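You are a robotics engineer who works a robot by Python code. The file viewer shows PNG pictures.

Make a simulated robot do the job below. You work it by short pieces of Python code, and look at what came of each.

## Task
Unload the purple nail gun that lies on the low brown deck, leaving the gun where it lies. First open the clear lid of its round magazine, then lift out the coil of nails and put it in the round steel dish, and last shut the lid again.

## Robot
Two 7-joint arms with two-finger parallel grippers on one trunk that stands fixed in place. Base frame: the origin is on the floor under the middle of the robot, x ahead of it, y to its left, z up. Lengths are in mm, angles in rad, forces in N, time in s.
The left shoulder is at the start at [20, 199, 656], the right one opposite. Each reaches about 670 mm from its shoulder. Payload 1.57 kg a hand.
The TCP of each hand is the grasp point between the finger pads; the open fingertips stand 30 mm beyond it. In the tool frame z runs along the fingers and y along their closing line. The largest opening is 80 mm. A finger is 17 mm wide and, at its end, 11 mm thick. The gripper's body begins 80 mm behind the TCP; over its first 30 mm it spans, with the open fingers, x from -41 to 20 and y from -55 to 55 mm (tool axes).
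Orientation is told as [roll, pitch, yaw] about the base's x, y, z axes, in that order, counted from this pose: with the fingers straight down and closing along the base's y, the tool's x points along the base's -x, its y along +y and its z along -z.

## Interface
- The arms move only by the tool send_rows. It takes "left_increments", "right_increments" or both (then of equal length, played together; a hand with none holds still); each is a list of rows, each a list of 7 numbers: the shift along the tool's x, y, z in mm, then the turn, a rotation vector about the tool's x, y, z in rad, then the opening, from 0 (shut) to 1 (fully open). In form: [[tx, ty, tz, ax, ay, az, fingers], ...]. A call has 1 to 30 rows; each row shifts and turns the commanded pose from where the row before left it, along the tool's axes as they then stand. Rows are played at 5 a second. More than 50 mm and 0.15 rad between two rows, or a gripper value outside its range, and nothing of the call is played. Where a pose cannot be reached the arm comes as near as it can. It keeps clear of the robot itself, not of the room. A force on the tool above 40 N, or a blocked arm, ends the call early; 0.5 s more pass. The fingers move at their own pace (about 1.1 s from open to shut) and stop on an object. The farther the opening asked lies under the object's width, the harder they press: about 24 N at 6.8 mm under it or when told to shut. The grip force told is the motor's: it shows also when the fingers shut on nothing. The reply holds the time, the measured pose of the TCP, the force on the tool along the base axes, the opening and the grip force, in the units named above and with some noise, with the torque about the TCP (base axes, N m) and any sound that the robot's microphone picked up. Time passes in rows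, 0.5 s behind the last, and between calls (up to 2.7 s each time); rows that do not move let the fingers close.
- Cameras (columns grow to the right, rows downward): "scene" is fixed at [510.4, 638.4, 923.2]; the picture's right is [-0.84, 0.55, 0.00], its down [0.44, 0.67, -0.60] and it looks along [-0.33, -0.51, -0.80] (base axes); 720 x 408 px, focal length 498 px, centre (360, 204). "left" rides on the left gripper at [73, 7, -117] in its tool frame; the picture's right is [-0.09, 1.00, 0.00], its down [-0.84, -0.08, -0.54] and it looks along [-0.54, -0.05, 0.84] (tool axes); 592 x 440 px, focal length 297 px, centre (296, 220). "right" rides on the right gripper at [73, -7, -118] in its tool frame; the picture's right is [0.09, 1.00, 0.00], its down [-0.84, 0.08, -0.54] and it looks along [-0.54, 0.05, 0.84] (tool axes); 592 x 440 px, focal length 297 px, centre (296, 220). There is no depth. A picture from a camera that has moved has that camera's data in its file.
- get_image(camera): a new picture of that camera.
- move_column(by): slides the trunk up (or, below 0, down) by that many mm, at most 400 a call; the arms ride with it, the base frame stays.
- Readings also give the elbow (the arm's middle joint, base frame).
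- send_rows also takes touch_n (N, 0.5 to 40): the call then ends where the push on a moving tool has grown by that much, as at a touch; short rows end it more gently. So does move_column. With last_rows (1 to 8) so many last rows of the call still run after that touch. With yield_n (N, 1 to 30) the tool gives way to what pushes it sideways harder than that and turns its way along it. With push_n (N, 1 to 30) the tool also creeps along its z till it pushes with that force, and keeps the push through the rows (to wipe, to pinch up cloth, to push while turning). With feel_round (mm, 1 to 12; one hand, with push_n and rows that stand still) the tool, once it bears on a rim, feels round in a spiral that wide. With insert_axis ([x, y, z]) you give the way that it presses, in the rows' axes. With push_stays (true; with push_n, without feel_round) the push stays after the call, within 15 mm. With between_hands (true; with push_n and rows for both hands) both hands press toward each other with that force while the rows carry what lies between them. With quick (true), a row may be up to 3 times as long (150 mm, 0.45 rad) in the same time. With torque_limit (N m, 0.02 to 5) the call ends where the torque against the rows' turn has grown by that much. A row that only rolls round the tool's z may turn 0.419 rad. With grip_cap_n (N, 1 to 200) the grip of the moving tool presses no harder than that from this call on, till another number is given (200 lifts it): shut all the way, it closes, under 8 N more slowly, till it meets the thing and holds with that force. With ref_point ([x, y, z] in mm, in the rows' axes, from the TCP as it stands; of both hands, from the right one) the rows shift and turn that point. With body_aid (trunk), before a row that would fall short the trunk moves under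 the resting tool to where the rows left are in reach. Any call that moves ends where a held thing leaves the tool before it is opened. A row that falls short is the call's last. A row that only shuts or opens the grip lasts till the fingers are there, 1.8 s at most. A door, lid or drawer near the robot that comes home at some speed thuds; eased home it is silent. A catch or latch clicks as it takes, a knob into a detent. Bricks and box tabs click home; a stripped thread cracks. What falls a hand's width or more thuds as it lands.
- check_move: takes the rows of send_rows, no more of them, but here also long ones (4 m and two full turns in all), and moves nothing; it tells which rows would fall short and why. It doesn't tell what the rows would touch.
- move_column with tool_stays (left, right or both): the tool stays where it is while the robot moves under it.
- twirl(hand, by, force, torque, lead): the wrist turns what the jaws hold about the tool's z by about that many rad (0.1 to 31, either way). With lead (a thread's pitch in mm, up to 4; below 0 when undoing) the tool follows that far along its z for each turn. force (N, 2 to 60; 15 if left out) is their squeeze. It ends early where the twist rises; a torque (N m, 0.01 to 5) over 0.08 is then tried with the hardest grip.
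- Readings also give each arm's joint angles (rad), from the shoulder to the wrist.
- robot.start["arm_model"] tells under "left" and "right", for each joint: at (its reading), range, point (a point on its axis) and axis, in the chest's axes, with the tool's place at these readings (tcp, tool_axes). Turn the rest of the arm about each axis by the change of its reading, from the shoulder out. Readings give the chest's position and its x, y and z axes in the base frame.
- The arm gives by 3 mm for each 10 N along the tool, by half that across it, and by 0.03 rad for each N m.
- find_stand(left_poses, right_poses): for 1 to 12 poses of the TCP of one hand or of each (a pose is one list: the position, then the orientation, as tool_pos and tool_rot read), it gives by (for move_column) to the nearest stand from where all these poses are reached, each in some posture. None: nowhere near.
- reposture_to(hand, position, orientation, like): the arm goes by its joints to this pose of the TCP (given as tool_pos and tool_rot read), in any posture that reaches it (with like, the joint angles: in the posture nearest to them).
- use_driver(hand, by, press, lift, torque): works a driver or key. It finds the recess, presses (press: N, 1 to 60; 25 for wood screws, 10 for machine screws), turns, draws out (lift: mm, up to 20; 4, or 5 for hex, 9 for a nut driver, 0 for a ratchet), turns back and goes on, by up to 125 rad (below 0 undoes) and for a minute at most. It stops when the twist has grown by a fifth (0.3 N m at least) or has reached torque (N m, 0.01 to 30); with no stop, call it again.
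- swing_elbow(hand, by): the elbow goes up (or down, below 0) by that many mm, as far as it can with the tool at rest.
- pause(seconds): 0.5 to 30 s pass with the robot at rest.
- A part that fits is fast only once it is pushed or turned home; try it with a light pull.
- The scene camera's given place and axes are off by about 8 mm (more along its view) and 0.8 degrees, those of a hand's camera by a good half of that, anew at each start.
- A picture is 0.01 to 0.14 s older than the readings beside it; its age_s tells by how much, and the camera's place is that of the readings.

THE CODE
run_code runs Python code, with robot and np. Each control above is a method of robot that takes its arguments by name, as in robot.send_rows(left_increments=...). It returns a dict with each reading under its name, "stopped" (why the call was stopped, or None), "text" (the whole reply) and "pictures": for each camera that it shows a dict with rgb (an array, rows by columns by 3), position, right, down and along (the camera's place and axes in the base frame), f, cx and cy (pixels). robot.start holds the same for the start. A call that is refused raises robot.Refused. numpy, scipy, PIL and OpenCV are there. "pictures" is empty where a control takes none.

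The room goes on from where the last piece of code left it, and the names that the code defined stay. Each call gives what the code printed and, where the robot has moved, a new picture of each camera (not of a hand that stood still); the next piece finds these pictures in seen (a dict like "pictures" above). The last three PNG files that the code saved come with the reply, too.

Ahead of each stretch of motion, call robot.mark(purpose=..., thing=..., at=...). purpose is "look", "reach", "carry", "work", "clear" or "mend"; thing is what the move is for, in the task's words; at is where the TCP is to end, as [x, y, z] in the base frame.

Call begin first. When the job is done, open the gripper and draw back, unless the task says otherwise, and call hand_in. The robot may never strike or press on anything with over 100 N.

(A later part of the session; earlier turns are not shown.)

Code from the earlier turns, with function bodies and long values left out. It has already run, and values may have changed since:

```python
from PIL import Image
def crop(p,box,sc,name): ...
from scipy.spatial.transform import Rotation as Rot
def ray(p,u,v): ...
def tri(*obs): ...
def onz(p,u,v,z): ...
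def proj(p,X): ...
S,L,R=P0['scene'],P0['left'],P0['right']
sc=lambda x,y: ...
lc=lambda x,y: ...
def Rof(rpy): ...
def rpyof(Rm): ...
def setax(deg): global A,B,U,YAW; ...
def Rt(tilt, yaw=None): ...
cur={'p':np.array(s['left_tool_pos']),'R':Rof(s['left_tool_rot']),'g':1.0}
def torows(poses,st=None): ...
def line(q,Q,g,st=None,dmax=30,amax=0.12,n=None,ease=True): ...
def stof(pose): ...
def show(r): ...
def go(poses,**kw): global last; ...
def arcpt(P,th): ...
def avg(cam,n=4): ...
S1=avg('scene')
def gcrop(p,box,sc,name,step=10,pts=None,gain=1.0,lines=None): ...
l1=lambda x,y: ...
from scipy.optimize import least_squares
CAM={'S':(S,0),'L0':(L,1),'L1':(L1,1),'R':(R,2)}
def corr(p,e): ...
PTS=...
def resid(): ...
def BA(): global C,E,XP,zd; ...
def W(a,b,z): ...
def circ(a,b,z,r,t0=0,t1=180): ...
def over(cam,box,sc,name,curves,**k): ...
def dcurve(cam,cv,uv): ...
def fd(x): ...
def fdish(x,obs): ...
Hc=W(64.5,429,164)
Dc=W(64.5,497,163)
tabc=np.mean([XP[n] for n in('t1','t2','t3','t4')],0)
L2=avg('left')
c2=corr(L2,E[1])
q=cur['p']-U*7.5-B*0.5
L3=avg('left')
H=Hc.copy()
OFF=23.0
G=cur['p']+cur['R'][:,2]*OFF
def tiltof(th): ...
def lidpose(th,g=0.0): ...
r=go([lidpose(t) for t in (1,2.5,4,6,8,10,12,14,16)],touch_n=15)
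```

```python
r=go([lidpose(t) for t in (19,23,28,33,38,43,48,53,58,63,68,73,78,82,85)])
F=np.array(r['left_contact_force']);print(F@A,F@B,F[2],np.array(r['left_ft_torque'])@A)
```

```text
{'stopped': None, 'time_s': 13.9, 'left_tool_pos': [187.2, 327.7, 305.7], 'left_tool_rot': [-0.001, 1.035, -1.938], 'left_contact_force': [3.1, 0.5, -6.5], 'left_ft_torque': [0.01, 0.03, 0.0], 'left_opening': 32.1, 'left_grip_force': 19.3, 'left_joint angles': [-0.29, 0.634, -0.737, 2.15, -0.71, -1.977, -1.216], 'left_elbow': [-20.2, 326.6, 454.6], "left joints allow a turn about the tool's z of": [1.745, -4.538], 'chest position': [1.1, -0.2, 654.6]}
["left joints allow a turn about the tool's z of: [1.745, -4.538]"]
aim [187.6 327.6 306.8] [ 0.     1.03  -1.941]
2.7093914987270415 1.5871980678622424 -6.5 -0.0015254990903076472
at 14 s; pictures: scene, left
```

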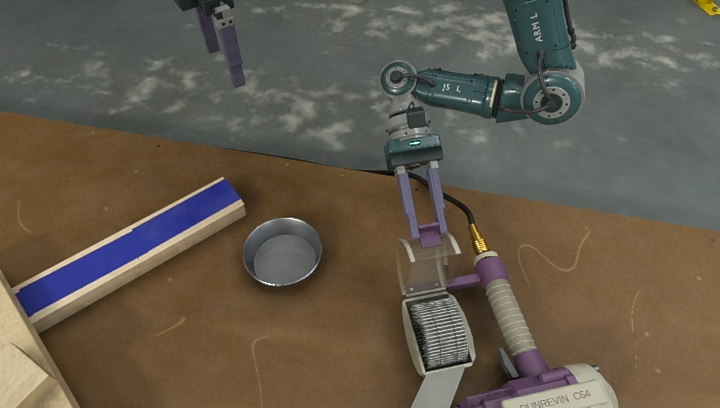

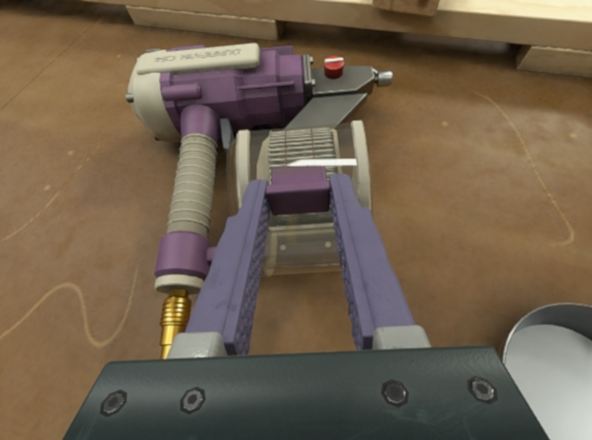

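```python
L4=avg('left');S4=avg('scene')
def tiltof(th): return th if th<20 else min(59,20+(th-20)*0.6)
def lidpose(th,g=0.0):
    Q=Rt(tiltof(th));P=arcpt(G,th);rad=P-H;rad-=A*(rad@A);rad/=np.linalg.norm(rad);k=np.clip(th/85,0,1.25)
    return (P-rad*1.8*k+A*0.5*k-Q[:,2]*OFF,Q,g)
def state(r):
    Q=Rof(r['left_tool_rot']);P=np.array(r['left_tool_pos'])+Q[:,2]*OFF-H;g=G-H
    ang=np.arctan2(P[2],P@B);rad=B*np.cos(ang)+U*np.sin(ang);F=np.array(r.get('left_mean force',r['left_contact_force']))
    th=np.degrees(ang-np.arctan2(g[2],g@B))
    print('theta %.1f radius %.1f (%.1f) Fa %.1f Frad %.1f Ftan %.1f'%(th,np.hypot(P[2],P@B),np.hypot(g[2],g@B),F@A,F@rad,F@np.cross(A,rad)));return th
ps=[lidpose(t) for t in range(87,116,2)]
print(robot.check_move(left_increments=torows(ps))['text'])
robot.mark(purpose='work',thing='clear magazine lid (open it)',at=ps[-1][0].tolist())
r=go(ps,touch_n=4.5);th=state(r)
```

```text
every row is in reach
{'stopped': "stopped in row 4 (left hand): the force on the tool changed by as much as was asked; the commanded pose now lies on the row's line, as far along as the tool got", 'time_s': 15.2, 'left_tool_pos': [183.9, 317.5, 303.1], 'left_tool_rot': [-0.001, 1.026, -1.935], 'left_contact_force': [-0.6, -1.4, 0.3], 'left_ft_torque': [-0.21, -0.01, -0.02], 'left_opening': 32.1, 'left_grip_force': 18.8, 'left_joint angles': [-0.325, 0.565, -0.705, 2.138, -0.771, -1.95, -1.258], 'left_elbow': [-28.8, 315.2, 449.5], "left joints allow a turn about the tool's z of": [1.745, -4.363], 'chest position': [-0.6, -0.8, 655.8]}
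["left joints allow a turn about the tool's z of: [1.745, -4.363]", "stopped in row 4 (left hand): the force on the tool changed by as much as was asked; the commanded pose now lies on the row's line, as far along as the tool got"]
aim [166.8 272.2 269.2] [ 0.     1.03  -1.941]
theta 89.8 radius 136.2 (136.4) Fa -0.1 Frad 0.8 Ftan 1.3
at 15 s; pictures: scene, left
```

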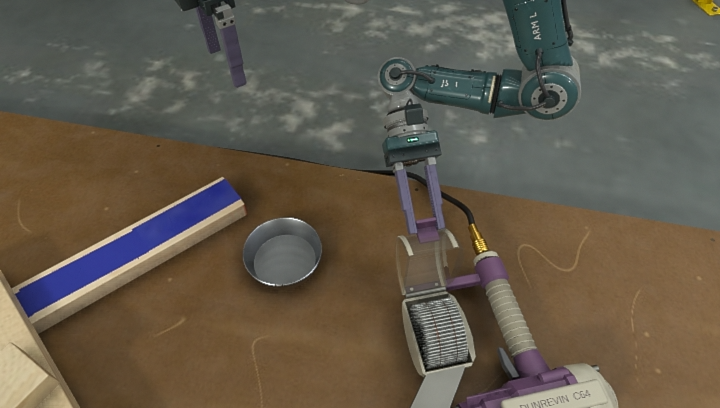

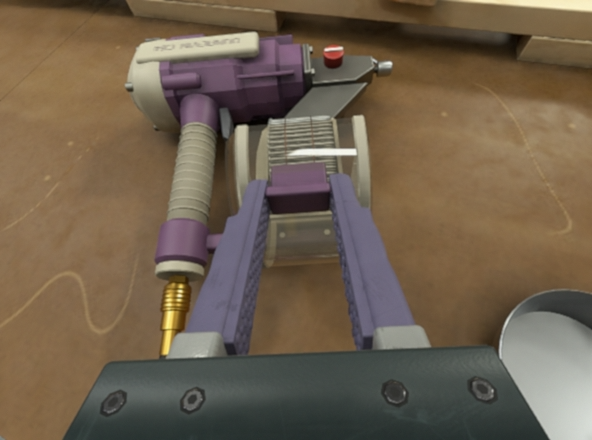

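```python
ps=[lidpose(t) for t in np.arange(92,126,2)]
print(robot.check_move(left_increments=torows(ps))['text'])
robot.mark(purpose='work',thing='clear magazine lid (open it)',at=ps[-1][0].tolist())
r=go(ps,touch_n=5);th=state(r)
```

```text
every row is in reach
{'stopped': "stopped in row 3 (left hand): the force on the tool changed by as much as was asked; the commanded pose now lies on the row's line, as far along as the tool got", 'time_s': 16.3, 'left_tool_pos': [182.7, 316.0, 301.1], 'left_tool_rot': [-0.001, 1.026, -1.937], 'left_contact_force': [-1.1, -2.2, 1.4], 'left_ft_torque': [-0.11, 0.02, 0.05], 'left_opening': 32.1, 'left_grip_force': 19.1, 'left_joint angles': [-0.325, 0.553, -0.712, 2.128, -0.787, -1.948, -1.258], 'left_elbow': [-28.4, 307.9, 450.7], "left joints allow a turn about the tool's z of": [1.745, -4.363], 'chest position': [-1.0, -0.4, 655.8]}
["left joints allow a turn about the tool's z of: [1.745, -4.363]", "stopped in row 3 (left hand): the force on the tool changed by as much as was asked; the commanded pose now lies on the row's line, as far along as the tool got"]
aim [161.9 259.6 253.1] [ 0.     1.03  -1.941]
theta 90.8 radius 135.0 (136.4) Fa -0.2 Frad 2.2 Ftan 1.8
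at 16 s; pictures: scene
```

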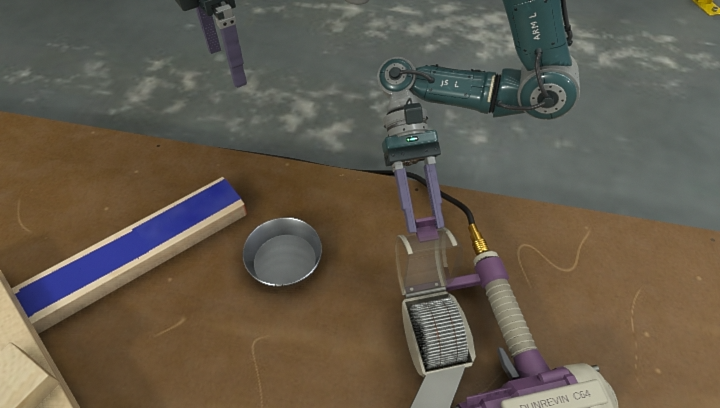

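```python
L5=avg('left');S5=avg('scene')
def side(ps,box,sc,name,gain=1.2):
    ims=[]
    for p in ps: gcrop(p,box,sc,'/tmp/t.jpg',gain=gain);ims.append(np.array(Image.open('/tmp/t.jpg')))
    Image.fromarray(np.hstack(ims)).save(name)
side([L3,L4,L5],(220,100,390,330),3,'a.png')
side([S1,S4,S5],(385,200,535,408),4,'b.png')
import cv2
def shift(p,q,box):
    a,b=[cv2.cvtColor(x['rgb'][box[1]:box[3],box[0]:box[2]],cv2.COLOR_RGB2GRAY).astype(np.float32) for x in(p,q)]
    w=np.eye(2,3,dtype=np.float32);c,w=cv2.findTransformECC(a,b,w,cv2.MOTION_TRANSLATION);return np.round(w[:,2],2)
for bx in[(470,360,630,408),(465,225,515,300)]: print(shift(S,S4,bx),shift(S4,S5,bx))
def lidcurves(th):
    a0=Dc@A;b0=Dc@B
    cv=[circ(a0+37,b0,163,64),circ(a0-37,b0,163,64),[XP[n] for n in('t1','t2','t4','t3','t1')]]
    return [[arcpt(P,th) for P in c] for c in cv]
cS=dict(C['S']);cS['rgb']=S5['rgb'];over(cS,(385,200,495,390),6,'c.png',lidcurves(91),gain=1.2)
```

```text
[-0.62 -1.62] [-0.01 -0.01]
[-0.79 -0.85] [-0.01 -0.01]
at 16 s; pictures: a.png, b.png, c.png
```

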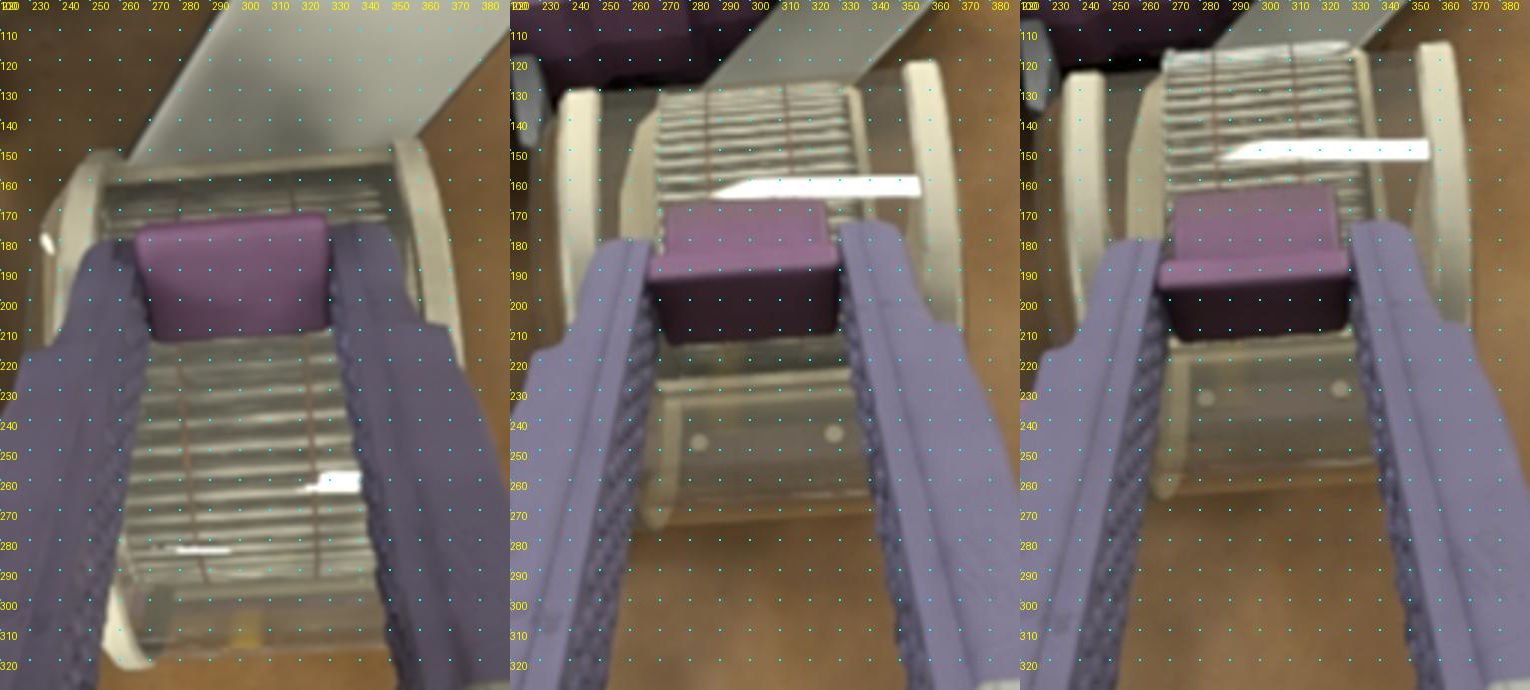

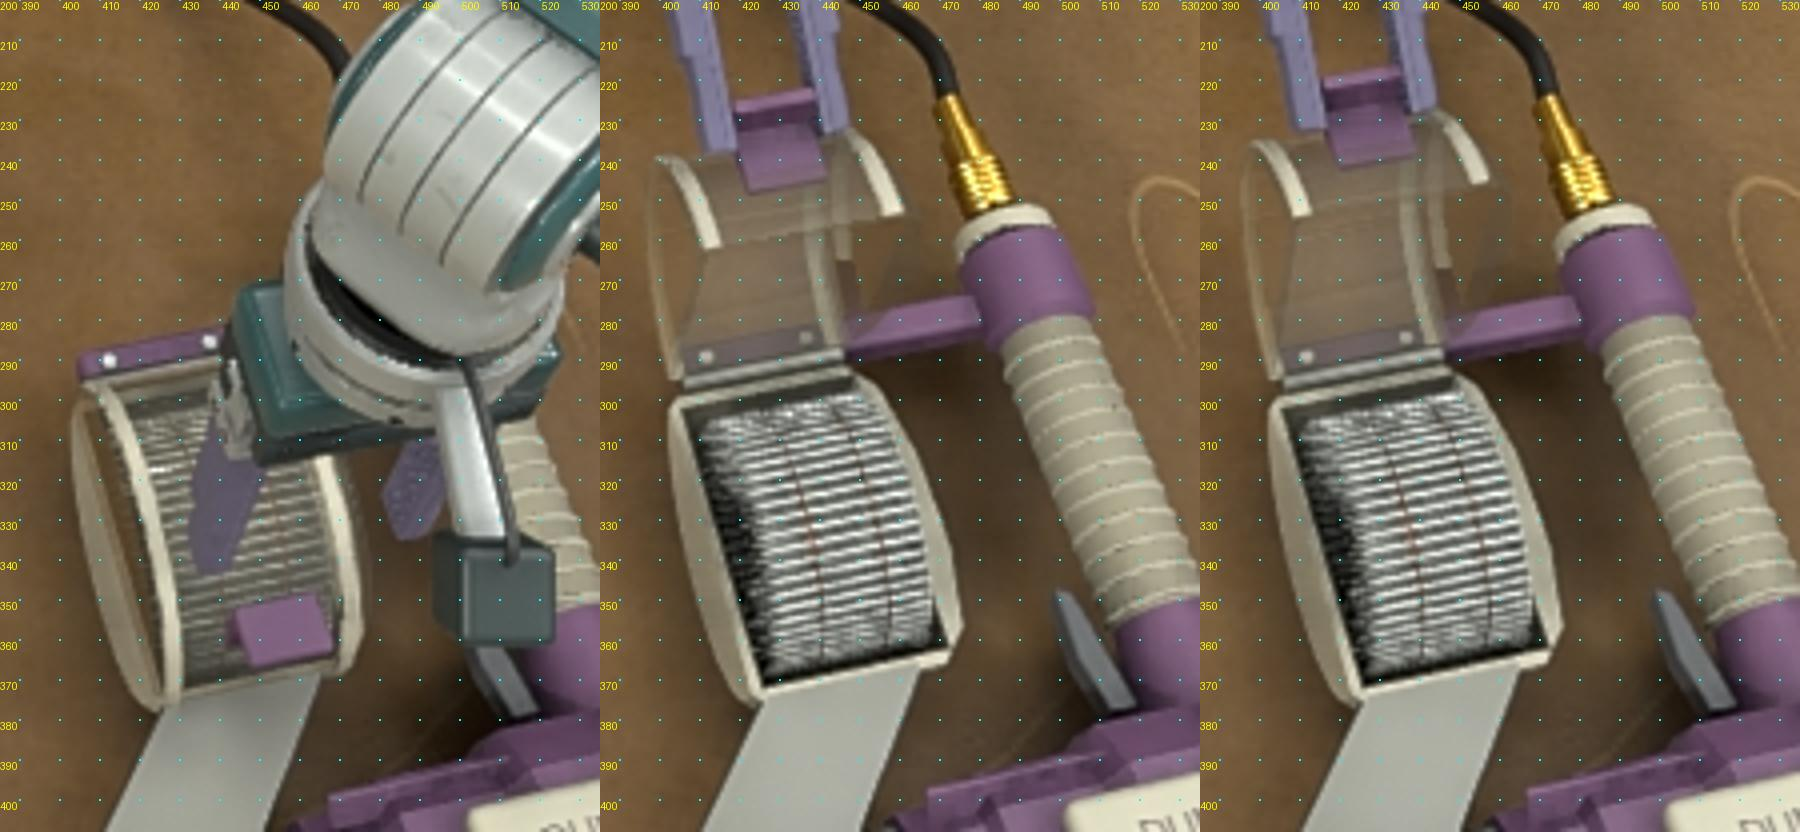

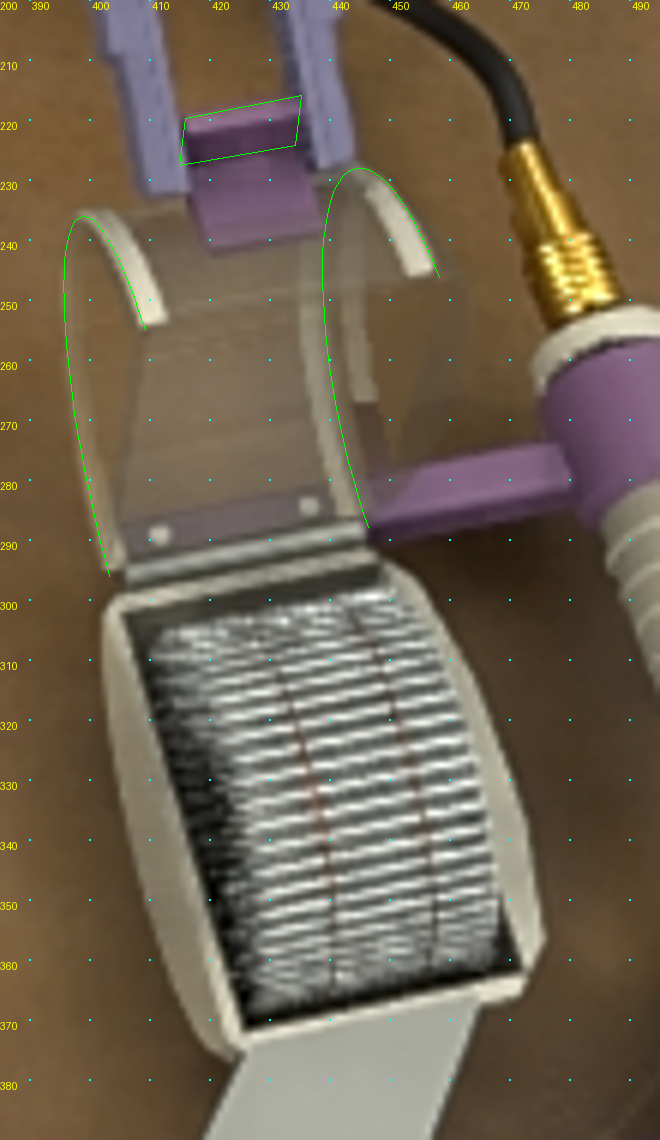

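```python
def lidpose(th,g=0.0,dr=-0.6):
    Q=Rt(tiltof(th));P=arcpt(G,th);rad=P-H;rad-=A*(rad@A);rad/=np.linalg.norm(rad);k=np.clip(th/85,0,1.)
    return (P+rad*dr*k+A*0.3*k-Q[:,2]*OFF,Q,g)
p0=lidpose(th);dd=cur['p']-p0[0];print(dd)
cur.update(stof(p0))
ps=[lidpose(t) for t in [91.5]+list(np.arange(93,112,2))]
robot.mark(purpose='work',thing='clear magazine lid (open it)',at=ps[-1][0].tolist())
r=go(ps,touch_n=7,grip_cap_n=9);th=state(r)
```

```text
[-0.54796999  0.58839333 -0.70537301]
{'stopped': "stopped in row 3 (left hand): the force on the tool changed by as much as was asked; the commanded pose now lies on the row's line, as far along as the tool got", 'time_s': 17.4, 'left_tool_pos': [182.7, 315.9, 300.7], 'left_tool_rot': [0.003, 1.036, -1.937], 'left_contact_force': [-0.7, -2.5, 3.9], 'left_ft_torque': [0.02, 0.06, 0.09], 'left_opening': 32.1, 'left_grip_force': 9.9, 'left_joint angles': [-0.351, 0.527, -0.684, 2.121, -0.819, -1.922, -1.276], 'left_elbow': [-34.2, 305.8, 447.2], "left joints allow a turn about the tool's z of": [1.745, -4.363], 'chest position': [-0.5, -0.5, 656.2]}
["left joints allow a turn about the tool's z of: [1.745, -4.363]", "stopped in row 3 (left hand): the force on the tool changed by as much as was asked; the commanded pose now lies on the row's line, as far along as the tool got"]
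aim [168.6 277.6 276.9] [ 0.     1.03  -1.941]
theta 90.9 radius 134.8 (136.4) Fa 0.3 Frad 4.6 Ftan 1.0
at 17 s; pictures: scene
```

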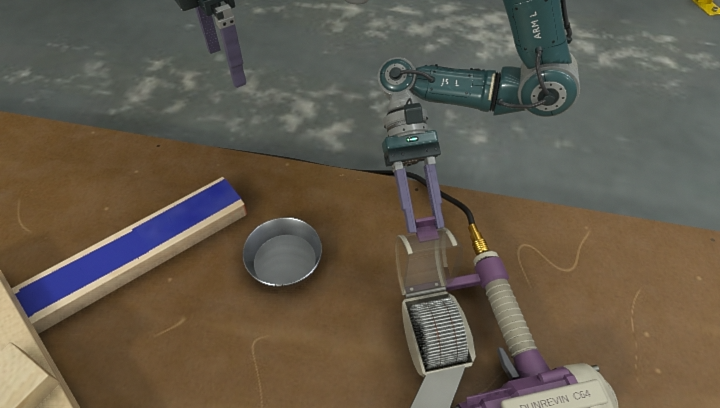

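```python
from scipy.interpolate import PchipInterpolator
REL=dict(p=np.array(r['left_tool_pos']),R=Rof(r['left_tool_rot']));L6=avg('left');S6=avg('scene')
def spline(wps,st=None,dmax=28,amax=0.11,ramp=0.2):
    st=st or cur;al=[(st['p'],st['R'],st['g'])]+wps
    X=np.array([np.r_[p,Rot.from_matrix(st['R'].T@Q).as_rotvec(),g] for p,Q,g in al])
    d=np.diff(X,axis=0);seg=np.maximum(np.linalg.norm(d[:,:3],axis=1)/dmax,np.linalg.norm(d[:,3:6],axis=1)/amax)
    u=np.r_[0,np.cumsum(seg)];f=PchipInterpolator(u,X);n=int(np.ceil(u[-1]/(1-ramp)))
    t=(np.arange(n)+.5)/n;w=np.minimum(1,np.minimum(t,1-t)/ramp);Y=f(np.cumsum(w)/w.sum()*u[-1])
    return [(y[:3],st['R']@Rot.from_rotvec(y[3:6]).as_matrix(),float(np.clip(y[6],0,1))) for y in Y]
def viatip(P,tilt,g): Q=Rt(tilt);return (P-Q[:,2]*OFF,Q,g)
Gopen=REL['p']+REL['R'][:,2]*OFF
a0=Dc@A+1;b0=Dc@B-2
robot.mark(purpose='clear',thing='clear magazine lid',at=cur['p'].tolist())
r=go([(cur['p'],cur['R'],0.6)],grip_cap_n=200)
ps=spline([viatip(Gopen+U*35-B*5,52,.6),viatip(W(a0-1,432,340),26,.8),viatip(W(a0,b0,300),0,1.)])
print(len(ps),robot.check_move(left_increments=torows(ps))['text'])
print([np.round([(p+Q[:,2]*30)@B,(p+Q[:,2]*30)[2]]).tolist() for p,Q,g in ps])
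robot.mark(purpose='reach',thing='coil of nails',at=ps[-1][0].tolist())
r=go(ps)
```

```text
{'stopped': None, 'time_s': 18.6, 'left_tool_pos': [183.6, 316.4, 302.0], 'left_tool_rot': [0.004, 1.032, -1.933], 'left_contact_force': [0.2, -0.2, 0.5], 'left_mean force': [0.07, 0.14, -0.22], 'left_ft_torque': [0.01, -0.01, 0.01], 'left_opening': 47.9, 'left_grip_force': 0.1, 'left_joint angles': [-0.349, 0.527, -0.681, 2.124, -0.813, -1.922, -1.279], 'left_elbow': [-35.3, 301.5, 446.9], "left joints allow a turn about the tool's z of": [1.745, -4.363], 'chest position': [-0.6, -0.0, 657.0]}
["left joints allow a turn about the tool's z of: [1.745, -4.363]"]
aim [182.7 315.9 300.7] [ 0.003  1.036 -1.937]
12 left hand would fall short: row 5, 6 (row 5: joint 4 at its end (1 is at the shoulder); short by 20.0 mm and 0.105 rad; another posture of the arm reaches the last pose; with body_aid the robot looks for a place from which the rows are in reach)
[[385.0, 292.0], [382.0, 311.0], [382.0, 323.0], [391.0, 329.0], [407.0, 333.0], [425.0, 334.0], [440.0, 333.0], [453.0, 328.0], [468.0, 318.0], [483.0, 306.0], [492.0, 296.0], [496.0, 293.0]]
{'stopped': None, 'time_s': 20.3, 'left_tool_pos': [188.2, 326.1, 347.5], 'left_tool_rot': [-0.005, 0.751, -1.953], 'left_contact_force': [0.1, -0.4, 0.5], 'left_ft_torque': [-0.02, 0.03, 0.03], 'left_opening': 56.0, 'left_grip_force': 0.1, 'left_joint angles': [-0.456, 0.44, -0.241, 2.515, -0.517, -1.936, -1.723], 'left_elbow': [-52.9, 295.5, 447.9], 'left hand out of reach, approached as far as the arm can': 'row 5 (row 5: joint 4 at its end (1 is at the shoulder); short by 20.0 mm and 0.105 rad)', "left joints allow a turn about the tool's z of": [1.396, -1.745], 'chest position': [-0.2, -0.5, 655.4]}
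['left hand out of reach, approached as far as the arm can: row 5 (row 5: joint 4 at its end (1 is at the shoulder); short by 20.0 mm and 0.105 rad)', "left joints allow a turn about the tool's z of: [1.396, -1.745]"]
aim [235.4 440.3 323. ] [ 0.    -0.    -1.941]
at 20 s; pictures: scene, left
```

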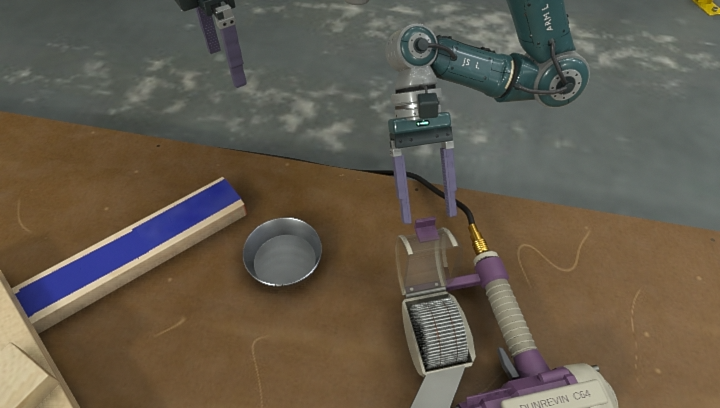

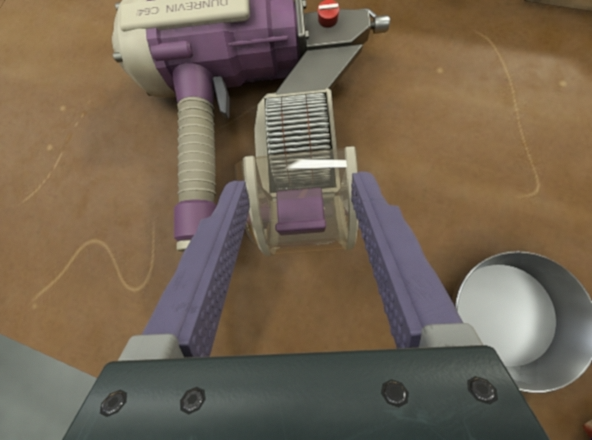

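```python
def sync(r=None,g=None):
    r=r or last;cur.update(p=np.array(r['left_tool_pos']),R=Rof(r['left_tool_rot']))
    if g is not None: cur['g']=g
sync(r,0.7)
def ok(ps):
    t=robot.check_move(left_increments=torows(ps))['text'];print(len(ps),t);return t.startswith('every row')
L7=avg('left');S7=avg('scene')
print(shift(S6,S7,(470,360,630,408)),shift(S5,S7,(470,360,630,408)),shift(S6,S7,(395,238,460,262)))
c7=corr(L7,E[1]);cS=dict(C['S']);cS['rgb']=S7['rgb']
sh=onz(cS,411.6,288.7,157)-onz(cS,412.4,290.1,157);print('shift',sh,sh@A,sh@B)
cv=[circ(a0+30,b0,157,54),circ(a0-28,b0,157,54)]
over(c7,(230,70,370,260),6,'a.png',cv);over(cS,(385,200,495,390),6,'b.png',cv,gain=1.2)
ps=spline([viatip(W(a0-1,440,330),32,.8),viatip(W(a0,b0,290),0,1.)]);ok(ps)
print([np.round([(p+Q[:,2]*30)@B,(p+Q[:,2]*30)[2]]).tolist() for p,Q,g in ps])
```

```text
[0.01 0.  ] [ 0.01 -0.  ] [0.2  0.47]
shift [-0.4 -2.8  0. ] 0.6396192757436524 -2.7551564714362837
9 every row is in reach
[[401.0, 326.0], [424.0, 325.0], [445.0, 324.0], [461.0, 321.0], [474.0, 315.0], [486.0, 307.0], [493.0, 296.0], [496.0, 287.0], [496.0, 283.0]]
at 20 s; pictures: scene, a.png, b.png
```

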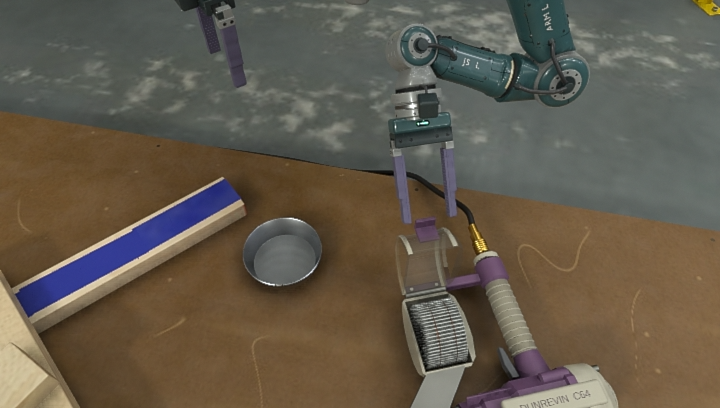

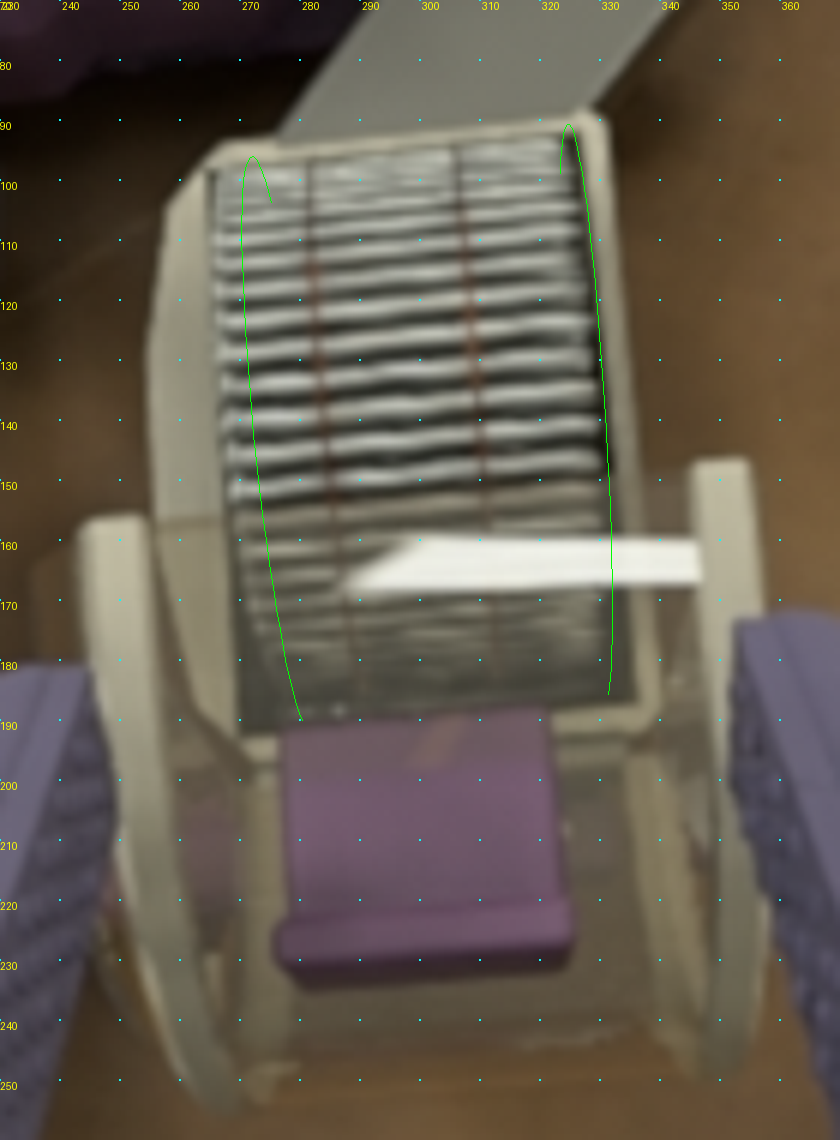

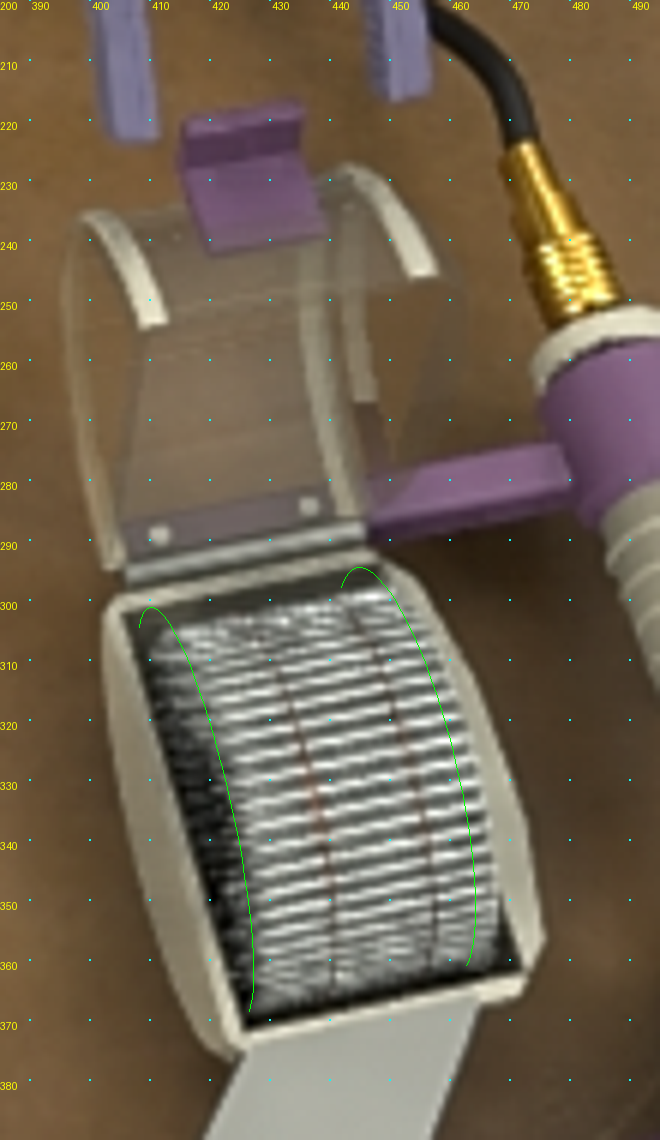

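```python
a0-=1.5
ps=spline([viatip(W(a0,442,332),32,.85),viatip(W(a0,b0-2,296),4,1.),viatip(W(a0,b0,255),0,1.)],dmax=24,amax=0.09)
print([np.round([(p+Q[:,2]*30)@B,(p+Q[:,2]*30)[2]]).tolist() for p,Q,g in ps])
if ok(ps):
    robot.mark(purpose='reach',thing='coil of nails',at=W(a0,b0,202).tolist())
    r=go(ps)
    L8=avg('left');c8=corr(L8,E[1])
    cv=[circ(a0+30,b0,155,51),circ(a0-30,b0,155,51)]+[[W(a0+sg*40,b0+8,z) for z in (248,172)]+[W(a0+sg*40,b0-8,172)] for sg in(1,-1)]
    over(c8,(200,60,400,300),5,'a.png',cv)
```

```text
[[398.0, 326.0], [414.0, 327.0], [436.0, 327.0], [451.0, 325.0], [464.0, 322.0], [475.0, 316.0], [484.0, 309.0], [490.0, 300.0], [494.0, 290.0], [495.0, 271.0], [496.0, 254.0], [496.0, 248.0]]
12 every row is in reach
{'stopped': None, 'time_s': 23.2, 'left_tool_pos': [233.6, 439.7, 278.1], 'left_tool_rot': [-0.003, -0.001, -1.94], 'left_contact_force': [-0.1, -0.5, -0.9], 'left_ft_torque': [-0.02, 0.03, -0.02], 'left_opening': 77.9, 'left_grip_force': 0.0, 'left_joint angles': [-0.112, 0.731, 0.347, 1.56, 0.728, -1.689, -2.204], 'left_elbow': [23.8, 362.9, 483.2], "left joints allow a turn about the tool's z of": [1.047, -6.283], 'chest position': [0.2, 0.3, 656.3]}
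["left joints allow a turn about the tool's z of: [1.047, -6.283]"]
aim [234.  440.9 278. ] [ 0.    -0.    -1.941]
at 23 s; pictures: scene, left, a.png
```

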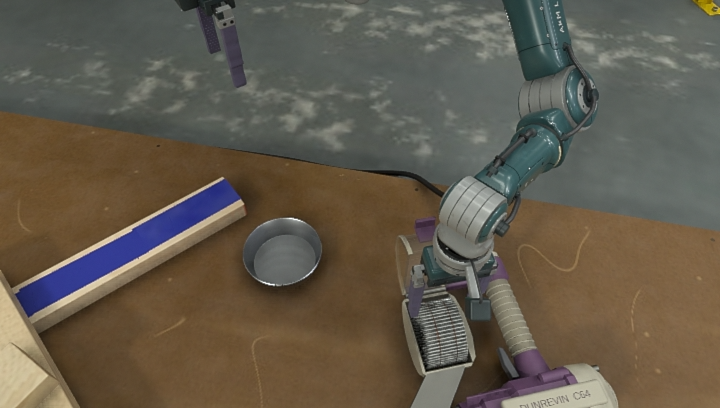

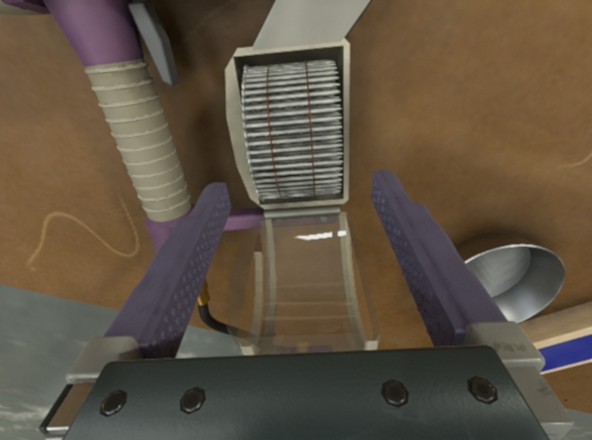

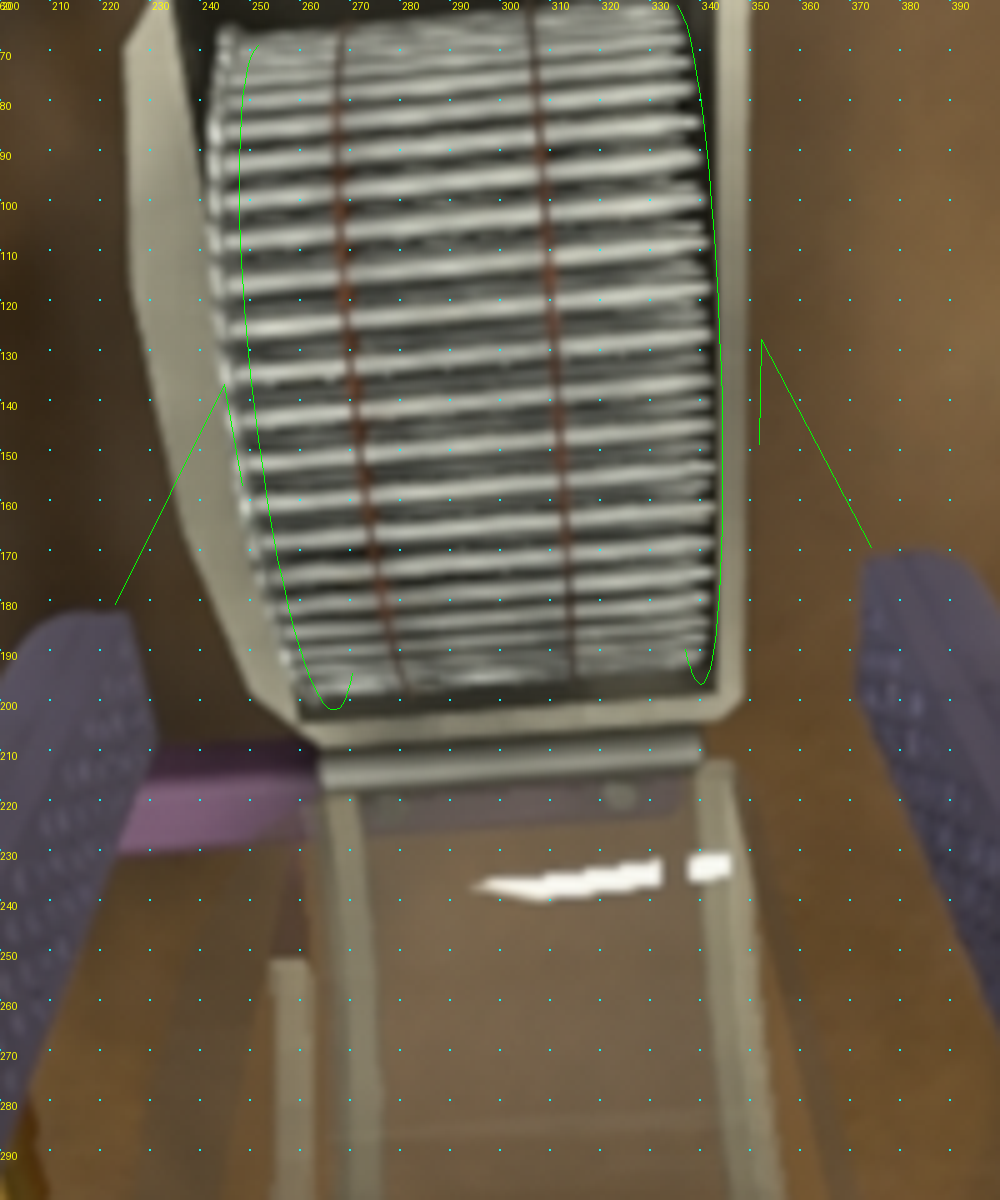

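```python
print('inner corners')
cs=[tri((c8,343.3,198.8),(cS,405.2,301.7),(c7,336.2,187)),tri((c8,260,204.2),(cS,448,294.3),(c7,270,192.5)),tri((c8,343.5,46),(cS,425.5,372)),tri((c8,234,56.5),(cS,472.3,361.3))]
for P,e in cs: print(np.round([P@A-a0,P@B-b0,P[2]],1),e)
ob=[(c8,0,[(243.5,67),(241,85),(241.3,105),(243.3,130),(247.3,160),(252.5,180),(258,197)]),(c8,1,[(337,63),(341,85),(342.5,110),(343.5,140),(343.3,168),(341.5,190)]),
(c8,2,[(268.5,68),(267.7,95),(269,120),(272,150),(277,180),(281,196)]),(c8,3,[(306,64),(308.2,90),(310.5,120),(312.3,150),(314,180)]),
(cS,2,[(431.6,311.5),(436.8,330),(439.8,345),(440.8,360)]),(cS,3,[(447.5,307),(454,327),(457,342),(457,358)]),
(cS,0,[(453,298.5),(460,311),(466,330),(468.5,347)])]
def fc(x):
    res=[]
    for c,i,uv in ob: res+=dcurve(c,circ(a0+x[i],b0+x[4],x[5],x[6],-10,190),uv)
    for c,i,top,bot in((c8,2,65.8,198.3),(c8,3,62.3,196.2),(cS,3,300.3,361.7),(cS,2,302.7,365.3)):
        v=[proj(c,P)[1] for P in circ(a0+x[i],b0+x[4],x[5],x[6],-30,200)];res+=[min(v)-top,max(v)-bot]
    return res
o=least_squares(fc,[-34,30,-17,9,0,155,51]);print(np.round(o.x,1),np.round(o.fun,1));CO=o.x
```

```text
inner corners
[ 35.7 -57.4 161.5] [1.0, 0.6, 0.7]
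[-38.5 -56.9 160.5] [1.3, 0.9, 0.4]
[ 35.   59.9 160.7] [0.3, 0.3]
[-38.2  60.5 166.9] [0.5, 0.5]
[-29.3  26.8 -11.8   6.6  10.3 182.4  45.3] [  1.2   0.4   0.1  -0.1   0.2  -0.6   0.1  -0.   -0.6  -0.    0.2   0.3
   0.2   3.6   4.2   4.4   4.3   3.4   3.   -3.3  -3.7  -4.   -3.8  -3.6
   8.7 -17.8 -17.6 -14.8  11.9  12.   12.1  11.5   0.1  -1.2  -1.1  -0.6
  -2.6   0.4  -1.8   0.7   2.4   0.7  -2.2  -5.4]
at 23 s; pictures: none, as the robot has not moved
```

```python
ob[4]=(cS,3,ob[4][2]);ob[5]=(cS,2,ob[5][2])
def fc(x):
    res=[]
    for c,i,uv in ob: res+=dcurve(c,circ(a0+x[i],b0+x[4],x[5],x[6],-10,190),uv)
    for c,i,top,bot in((c8,2,65.8,198.3),(c8,3,62.3,196.2),(cS,2,299.3,362.7),(cS,3,301.7,365.8)):
        v=[proj(c,P)[1] for P in circ(a0+x[i],b0+x[4],x[5],x[6],-30,200)];res+=[min(v)-top,max(v)-bot]
    return res
o=least_squares(fc,[-34,30,-17,9,0,155,51]);print(np.round(o.x,1),np.round(o.fun,1));CO=o.x
```

```text
[-33.8  29.4 -16.7   9.1   2.6 157.8  49.9] [ 2.   0.3 -0.1 -0.4 -0.1 -0.9 -0.1 -0.3 -0.6  0.   0.3  0.4  0.2  0.1
  0.1  0.2  0.1 -0.4 -0.3  0.3  0.2 -0.1 -0.  -0.   0.3 -0.5 -0.5 -0.4
  0.6  0.1  0.1 -0.3  0.2 -0.2 -0.1  0.  -0.6  0.1 -0.5 -0.1  0.1  0.2
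  0.7  0.5]
at 23 s; pictures: none, as the robot has not moved
```

```python
ac,bc=a0-2.2,b0+2.8
q=W(ac,bc,199)
ps=line(q,Rt(0),1.0,dmax=16)
if ok(ps):
    robot.mark(purpose='reach',thing='coil of nails',at=q.tolist())
    r=go(ps)
    if not r['stopped'] and np.linalg.norm(r['left_contact_force'])<3:
        r=go([(q,Rt(0),0.0)])
```

```text
7 every row is in reach
{'stopped': None, 'time_s': 25.0, 'left_tool_pos': [233.8, 442.6, 199.0], 'left_tool_rot': [-0.003, -0.001, -1.94], 'left_contact_force': [0.6, 0.0, 0.4], 'left_ft_torque': [-0.04, 0.03, 0.01], 'left_opening': 77.9, 'left_grip_force': 0.1, 'left_joint angles': [-0.021, 0.654, 0.209, 1.213, 0.654, -1.395, -2.321], 'left_elbow': [40.1, 351.1, 470.3], "left joints allow a turn about the tool's z of": [0.873, -6.283], 'chest position': [0.2, 0.2, 656.3]}
["left joints allow a turn about the tool's z of: [0.873, -6.283]"]
aim [232.9 444.3 199. ] [ 0.     0.    -1.941]
{'stopped': None, 'time_s': 26.7, 'left_tool_pos': [230.9, 443.2, 199.8], 'left_tool_rot': [-0.003, -0.001, -1.939], 'left_contact_force': [0.1, 0.1, 0.9], 'left_mean force': [-0.15, 0.1, 0.13], 'left_ft_torque': [-0.02, 0.0, 0.06], 'left_opening': 64.0, 'left_grip_force': 24.5, 'left_joint angles': [-0.026, 0.654, 0.211, 1.216, 0.656, -1.395, -2.321], 'left_elbow': [41.0, 348.3, 468.1], "left joints allow a turn about the tool's z of": [0.873, -6.283], 'chest position': [0.2, 0.3, 656.3]}
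["left joints allow a turn about the tool's z of: [0.873, -6.283]"]
aim [232.9 444.3 199. ] [ 0.     0.    -1.941]
at 27 s; pictures: scene, left
```

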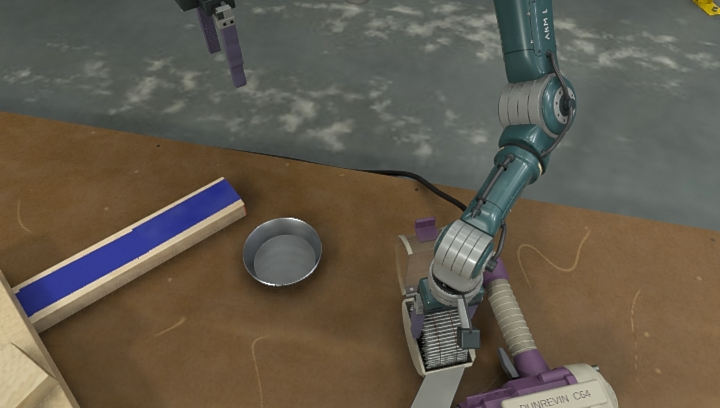

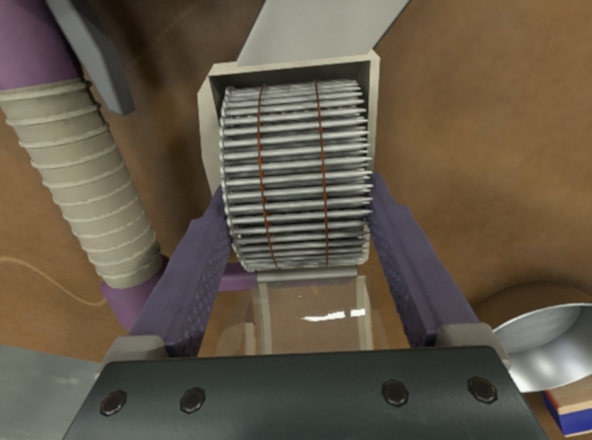

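```python
L9=avg('left')
dish=np.array([365.9,161.6,0])
up=line(W(ac,bc,282),Rt(0),0.,dmax=12)
carry=spline([(W(ac+105,bc-4,286),Rt(0),0.),(W(ac+185,bc-100,278),Rt(0),0.),(dish+U*258,Rt(0),0.)],st=stof(up[-1]),dmax=28)
if ok(up+carry) and ok([carry[-1],(dish+U*193,Rt(0),0.)]):
    robot.mark(purpose='carry',thing='coil of nails',at=(dish+U*196).tolist())
    r=go(up)
```

```text
25 every row is in reach
2 every row is in reach
{'stopped': None, 'time_s': 29.6, 'left_tool_pos': [232.4, 445.0, 282.7], 'left_tool_rot': [-0.003, -0.001, -1.939], 'left_contact_force': [-0.9, 0.5, -6.2], 'left_ft_torque': [0.0, 0.0, -0.01], 'left_opening': 64.0, 'left_grip_force': 23.1, 'left_joint angles': [-0.113, 0.747, 0.36, 1.555, 0.744, -1.696, -2.211], 'left_elbow': [23.8, 366.4, 484.9], "left joints allow a turn about the tool's z of": [1.047, -6.283], 'chest position': [-0.5, -1.0, 657.2]}
["left joints allow a turn about the tool's z of: [1.047, -6.283]"]
aim [232.9 444.3 282. ] [ 0.     0.    -1.941]
at 30 s; pictures: scene, left
```

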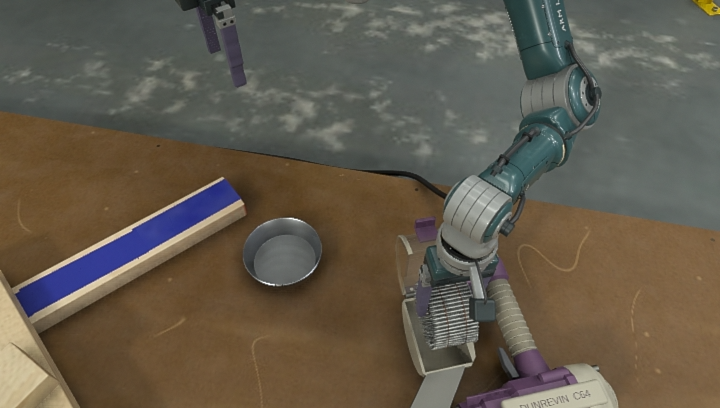

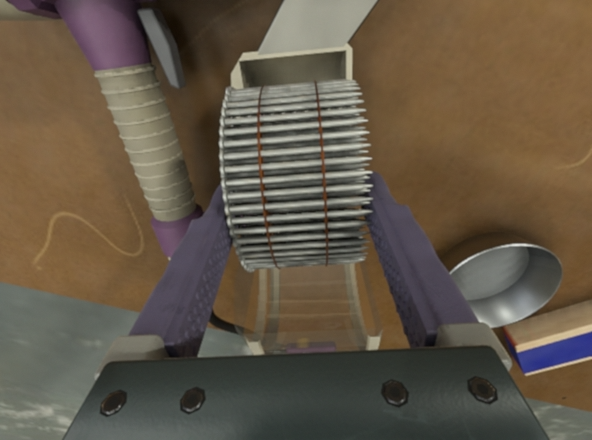

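```python
carry=spline([(W(ac+105,bc-4,286),Rt(0),0.),(W(ac+185,bc-100,275),Rt(0),0.),(dish+U*250,Rt(0),0.)],dmax=26)
if ok(carry):
    robot.mark(purpose='carry',thing='coil of nails (to the round steel dish)',at=(dish+U*196).tolist())
    r=go(carry)
    L10=avg('left');c10=corr(L10,E[1])
    hc=lambda z,rr:[dish+np.array([rr*np.cos(t),rr*np.sin(t),z]) for t in np.linspace(0,2*np.pi,60)]
    over(c10,(150,20,450,300),3,'a.png',[hc(139,72),hc(101,58)])
```

```text
18 every row is in reach
{'stopped': None, 'time_s': 33.6, 'left_tool_pos': [365.3, 162.3, 251.9], 'left_tool_rot': [-0.003, -0.001, -1.939], 'left_contact_force': [1.3, 0.3, -6.7], 'left_ft_torque': [0.02, -0.06, -0.03], 'left_opening': 64.0, 'left_grip_force': 23.6, 'left_joint angles': [0.485, 0.138, -0.363, 1.285, 0.286, -1.703, -1.632], 'left_elbow': [153.1, 224.6, 457.9], "left joints allow a turn about the tool's z of": [1.745, -2.443], 'chest position': [-0.7, -0.7, 657.2]}
["left joints allow a turn about the tool's z of: [1.745, -2.443]"]
aim [365.9 161.6 250. ] [ 0.     0.    -1.941]
at 34 s; pictures: scene, left, a.png
```

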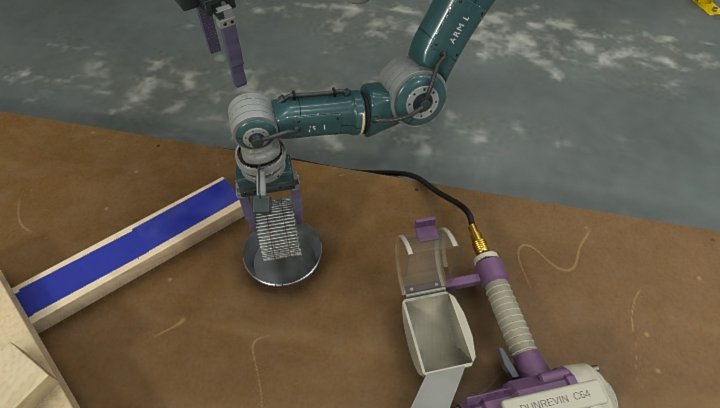

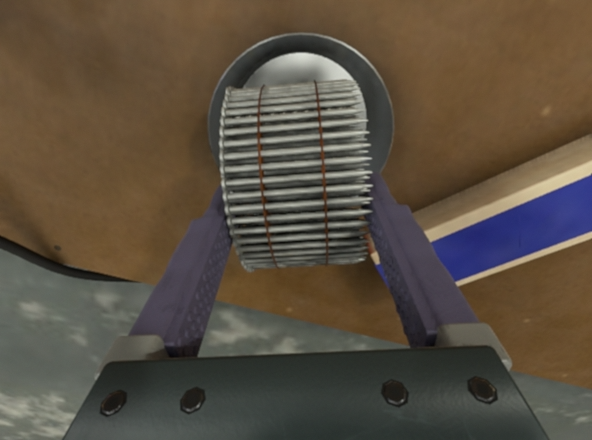

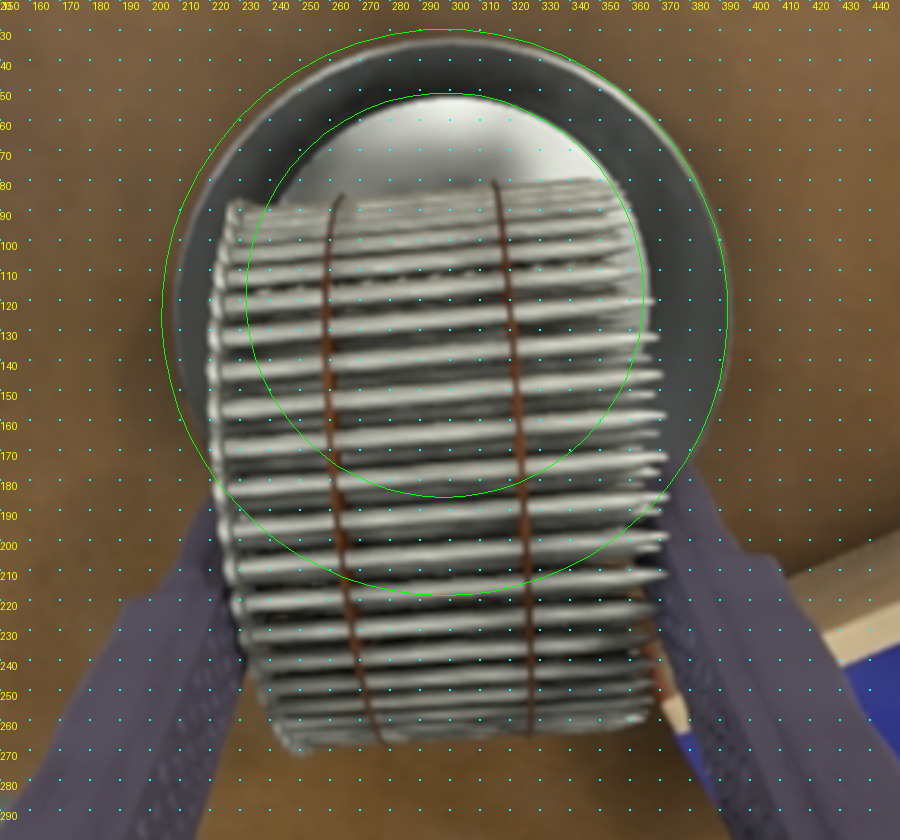

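```python
dish=dish+A*1.8-B*1.0
robot.mark(purpose='carry',thing='coil of nails (set down in the round steel dish)',at=(dish+U*196).tolist())
r=go(line(dish+U*209,Rt(0),0.,dmax=13))
if not r['stopped'] and r['left_contact_force'][2]<-4:
    r=go(line(dish+U*185,Rt(0),0.,n=10,ease=False),touch_n=3.5)
```

```text
{'stopped': None, 'time_s': 35.5, 'left_tool_pos': [368.2, 159.4, 211.3], 'left_tool_rot': [-0.003, -0.001, -1.939], 'left_contact_force': [0.0, 0.9, -6.6], 'left_ft_torque': [0.01, 0.02, 0.01], 'left_opening': 64.0, 'left_grip_force': 23.9, 'left_joint angles': [0.503, 0.105, -0.386, 1.066, 0.271, -1.513, -1.656], 'left_elbow': [156.5, 216.2, 461.1], "left joints allow a turn about the tool's z of": [1.571, -2.793], 'chest position': [-0.7, -0.7, 657.2]}
["left joints allow a turn about the tool's z of: [1.571, -2.793]"]
aim [367.2 160.  209. ] [ 0.     0.    -1.941]
{'stopped': "stopped in row 7 (left hand): the force on the tool changed by as much as was asked; the commanded pose now lies on the row's line, as far along as the tool got", 'time_s': 37.4, 'left_tool_pos': [367.5, 159.7, 198.1], 'left_tool_rot': [-0.003, -0.001, -1.939], 'left_contact_force': [-0.4, -0.2, -5.3], 'left_ft_torque': [-0.02, -0.01, 0.01], 'left_opening': 64.0, 'left_grip_force': 23.7, 'left_joint angles': [0.515, 0.093, -0.391, 0.984, 0.269, -1.449, -1.669], 'left_elbow': [159.1, 211.6, 461.3], "left joints allow a turn about the tool's z of": [1.571, -3.316], 'chest position': [-0.8, -0.6, 657.1]}
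["left joints allow a turn about the tool's z of: [1.571, -3.316]", "stopped in row 7 (left hand): the force on the tool changed by as much as was asked; the commanded pose now lies on the row's line, as far along as the tool got"]
aim [367.2 160.  185. ] [ 0.     0.    -1.941]
at 37 s; pictures: scene, left
```

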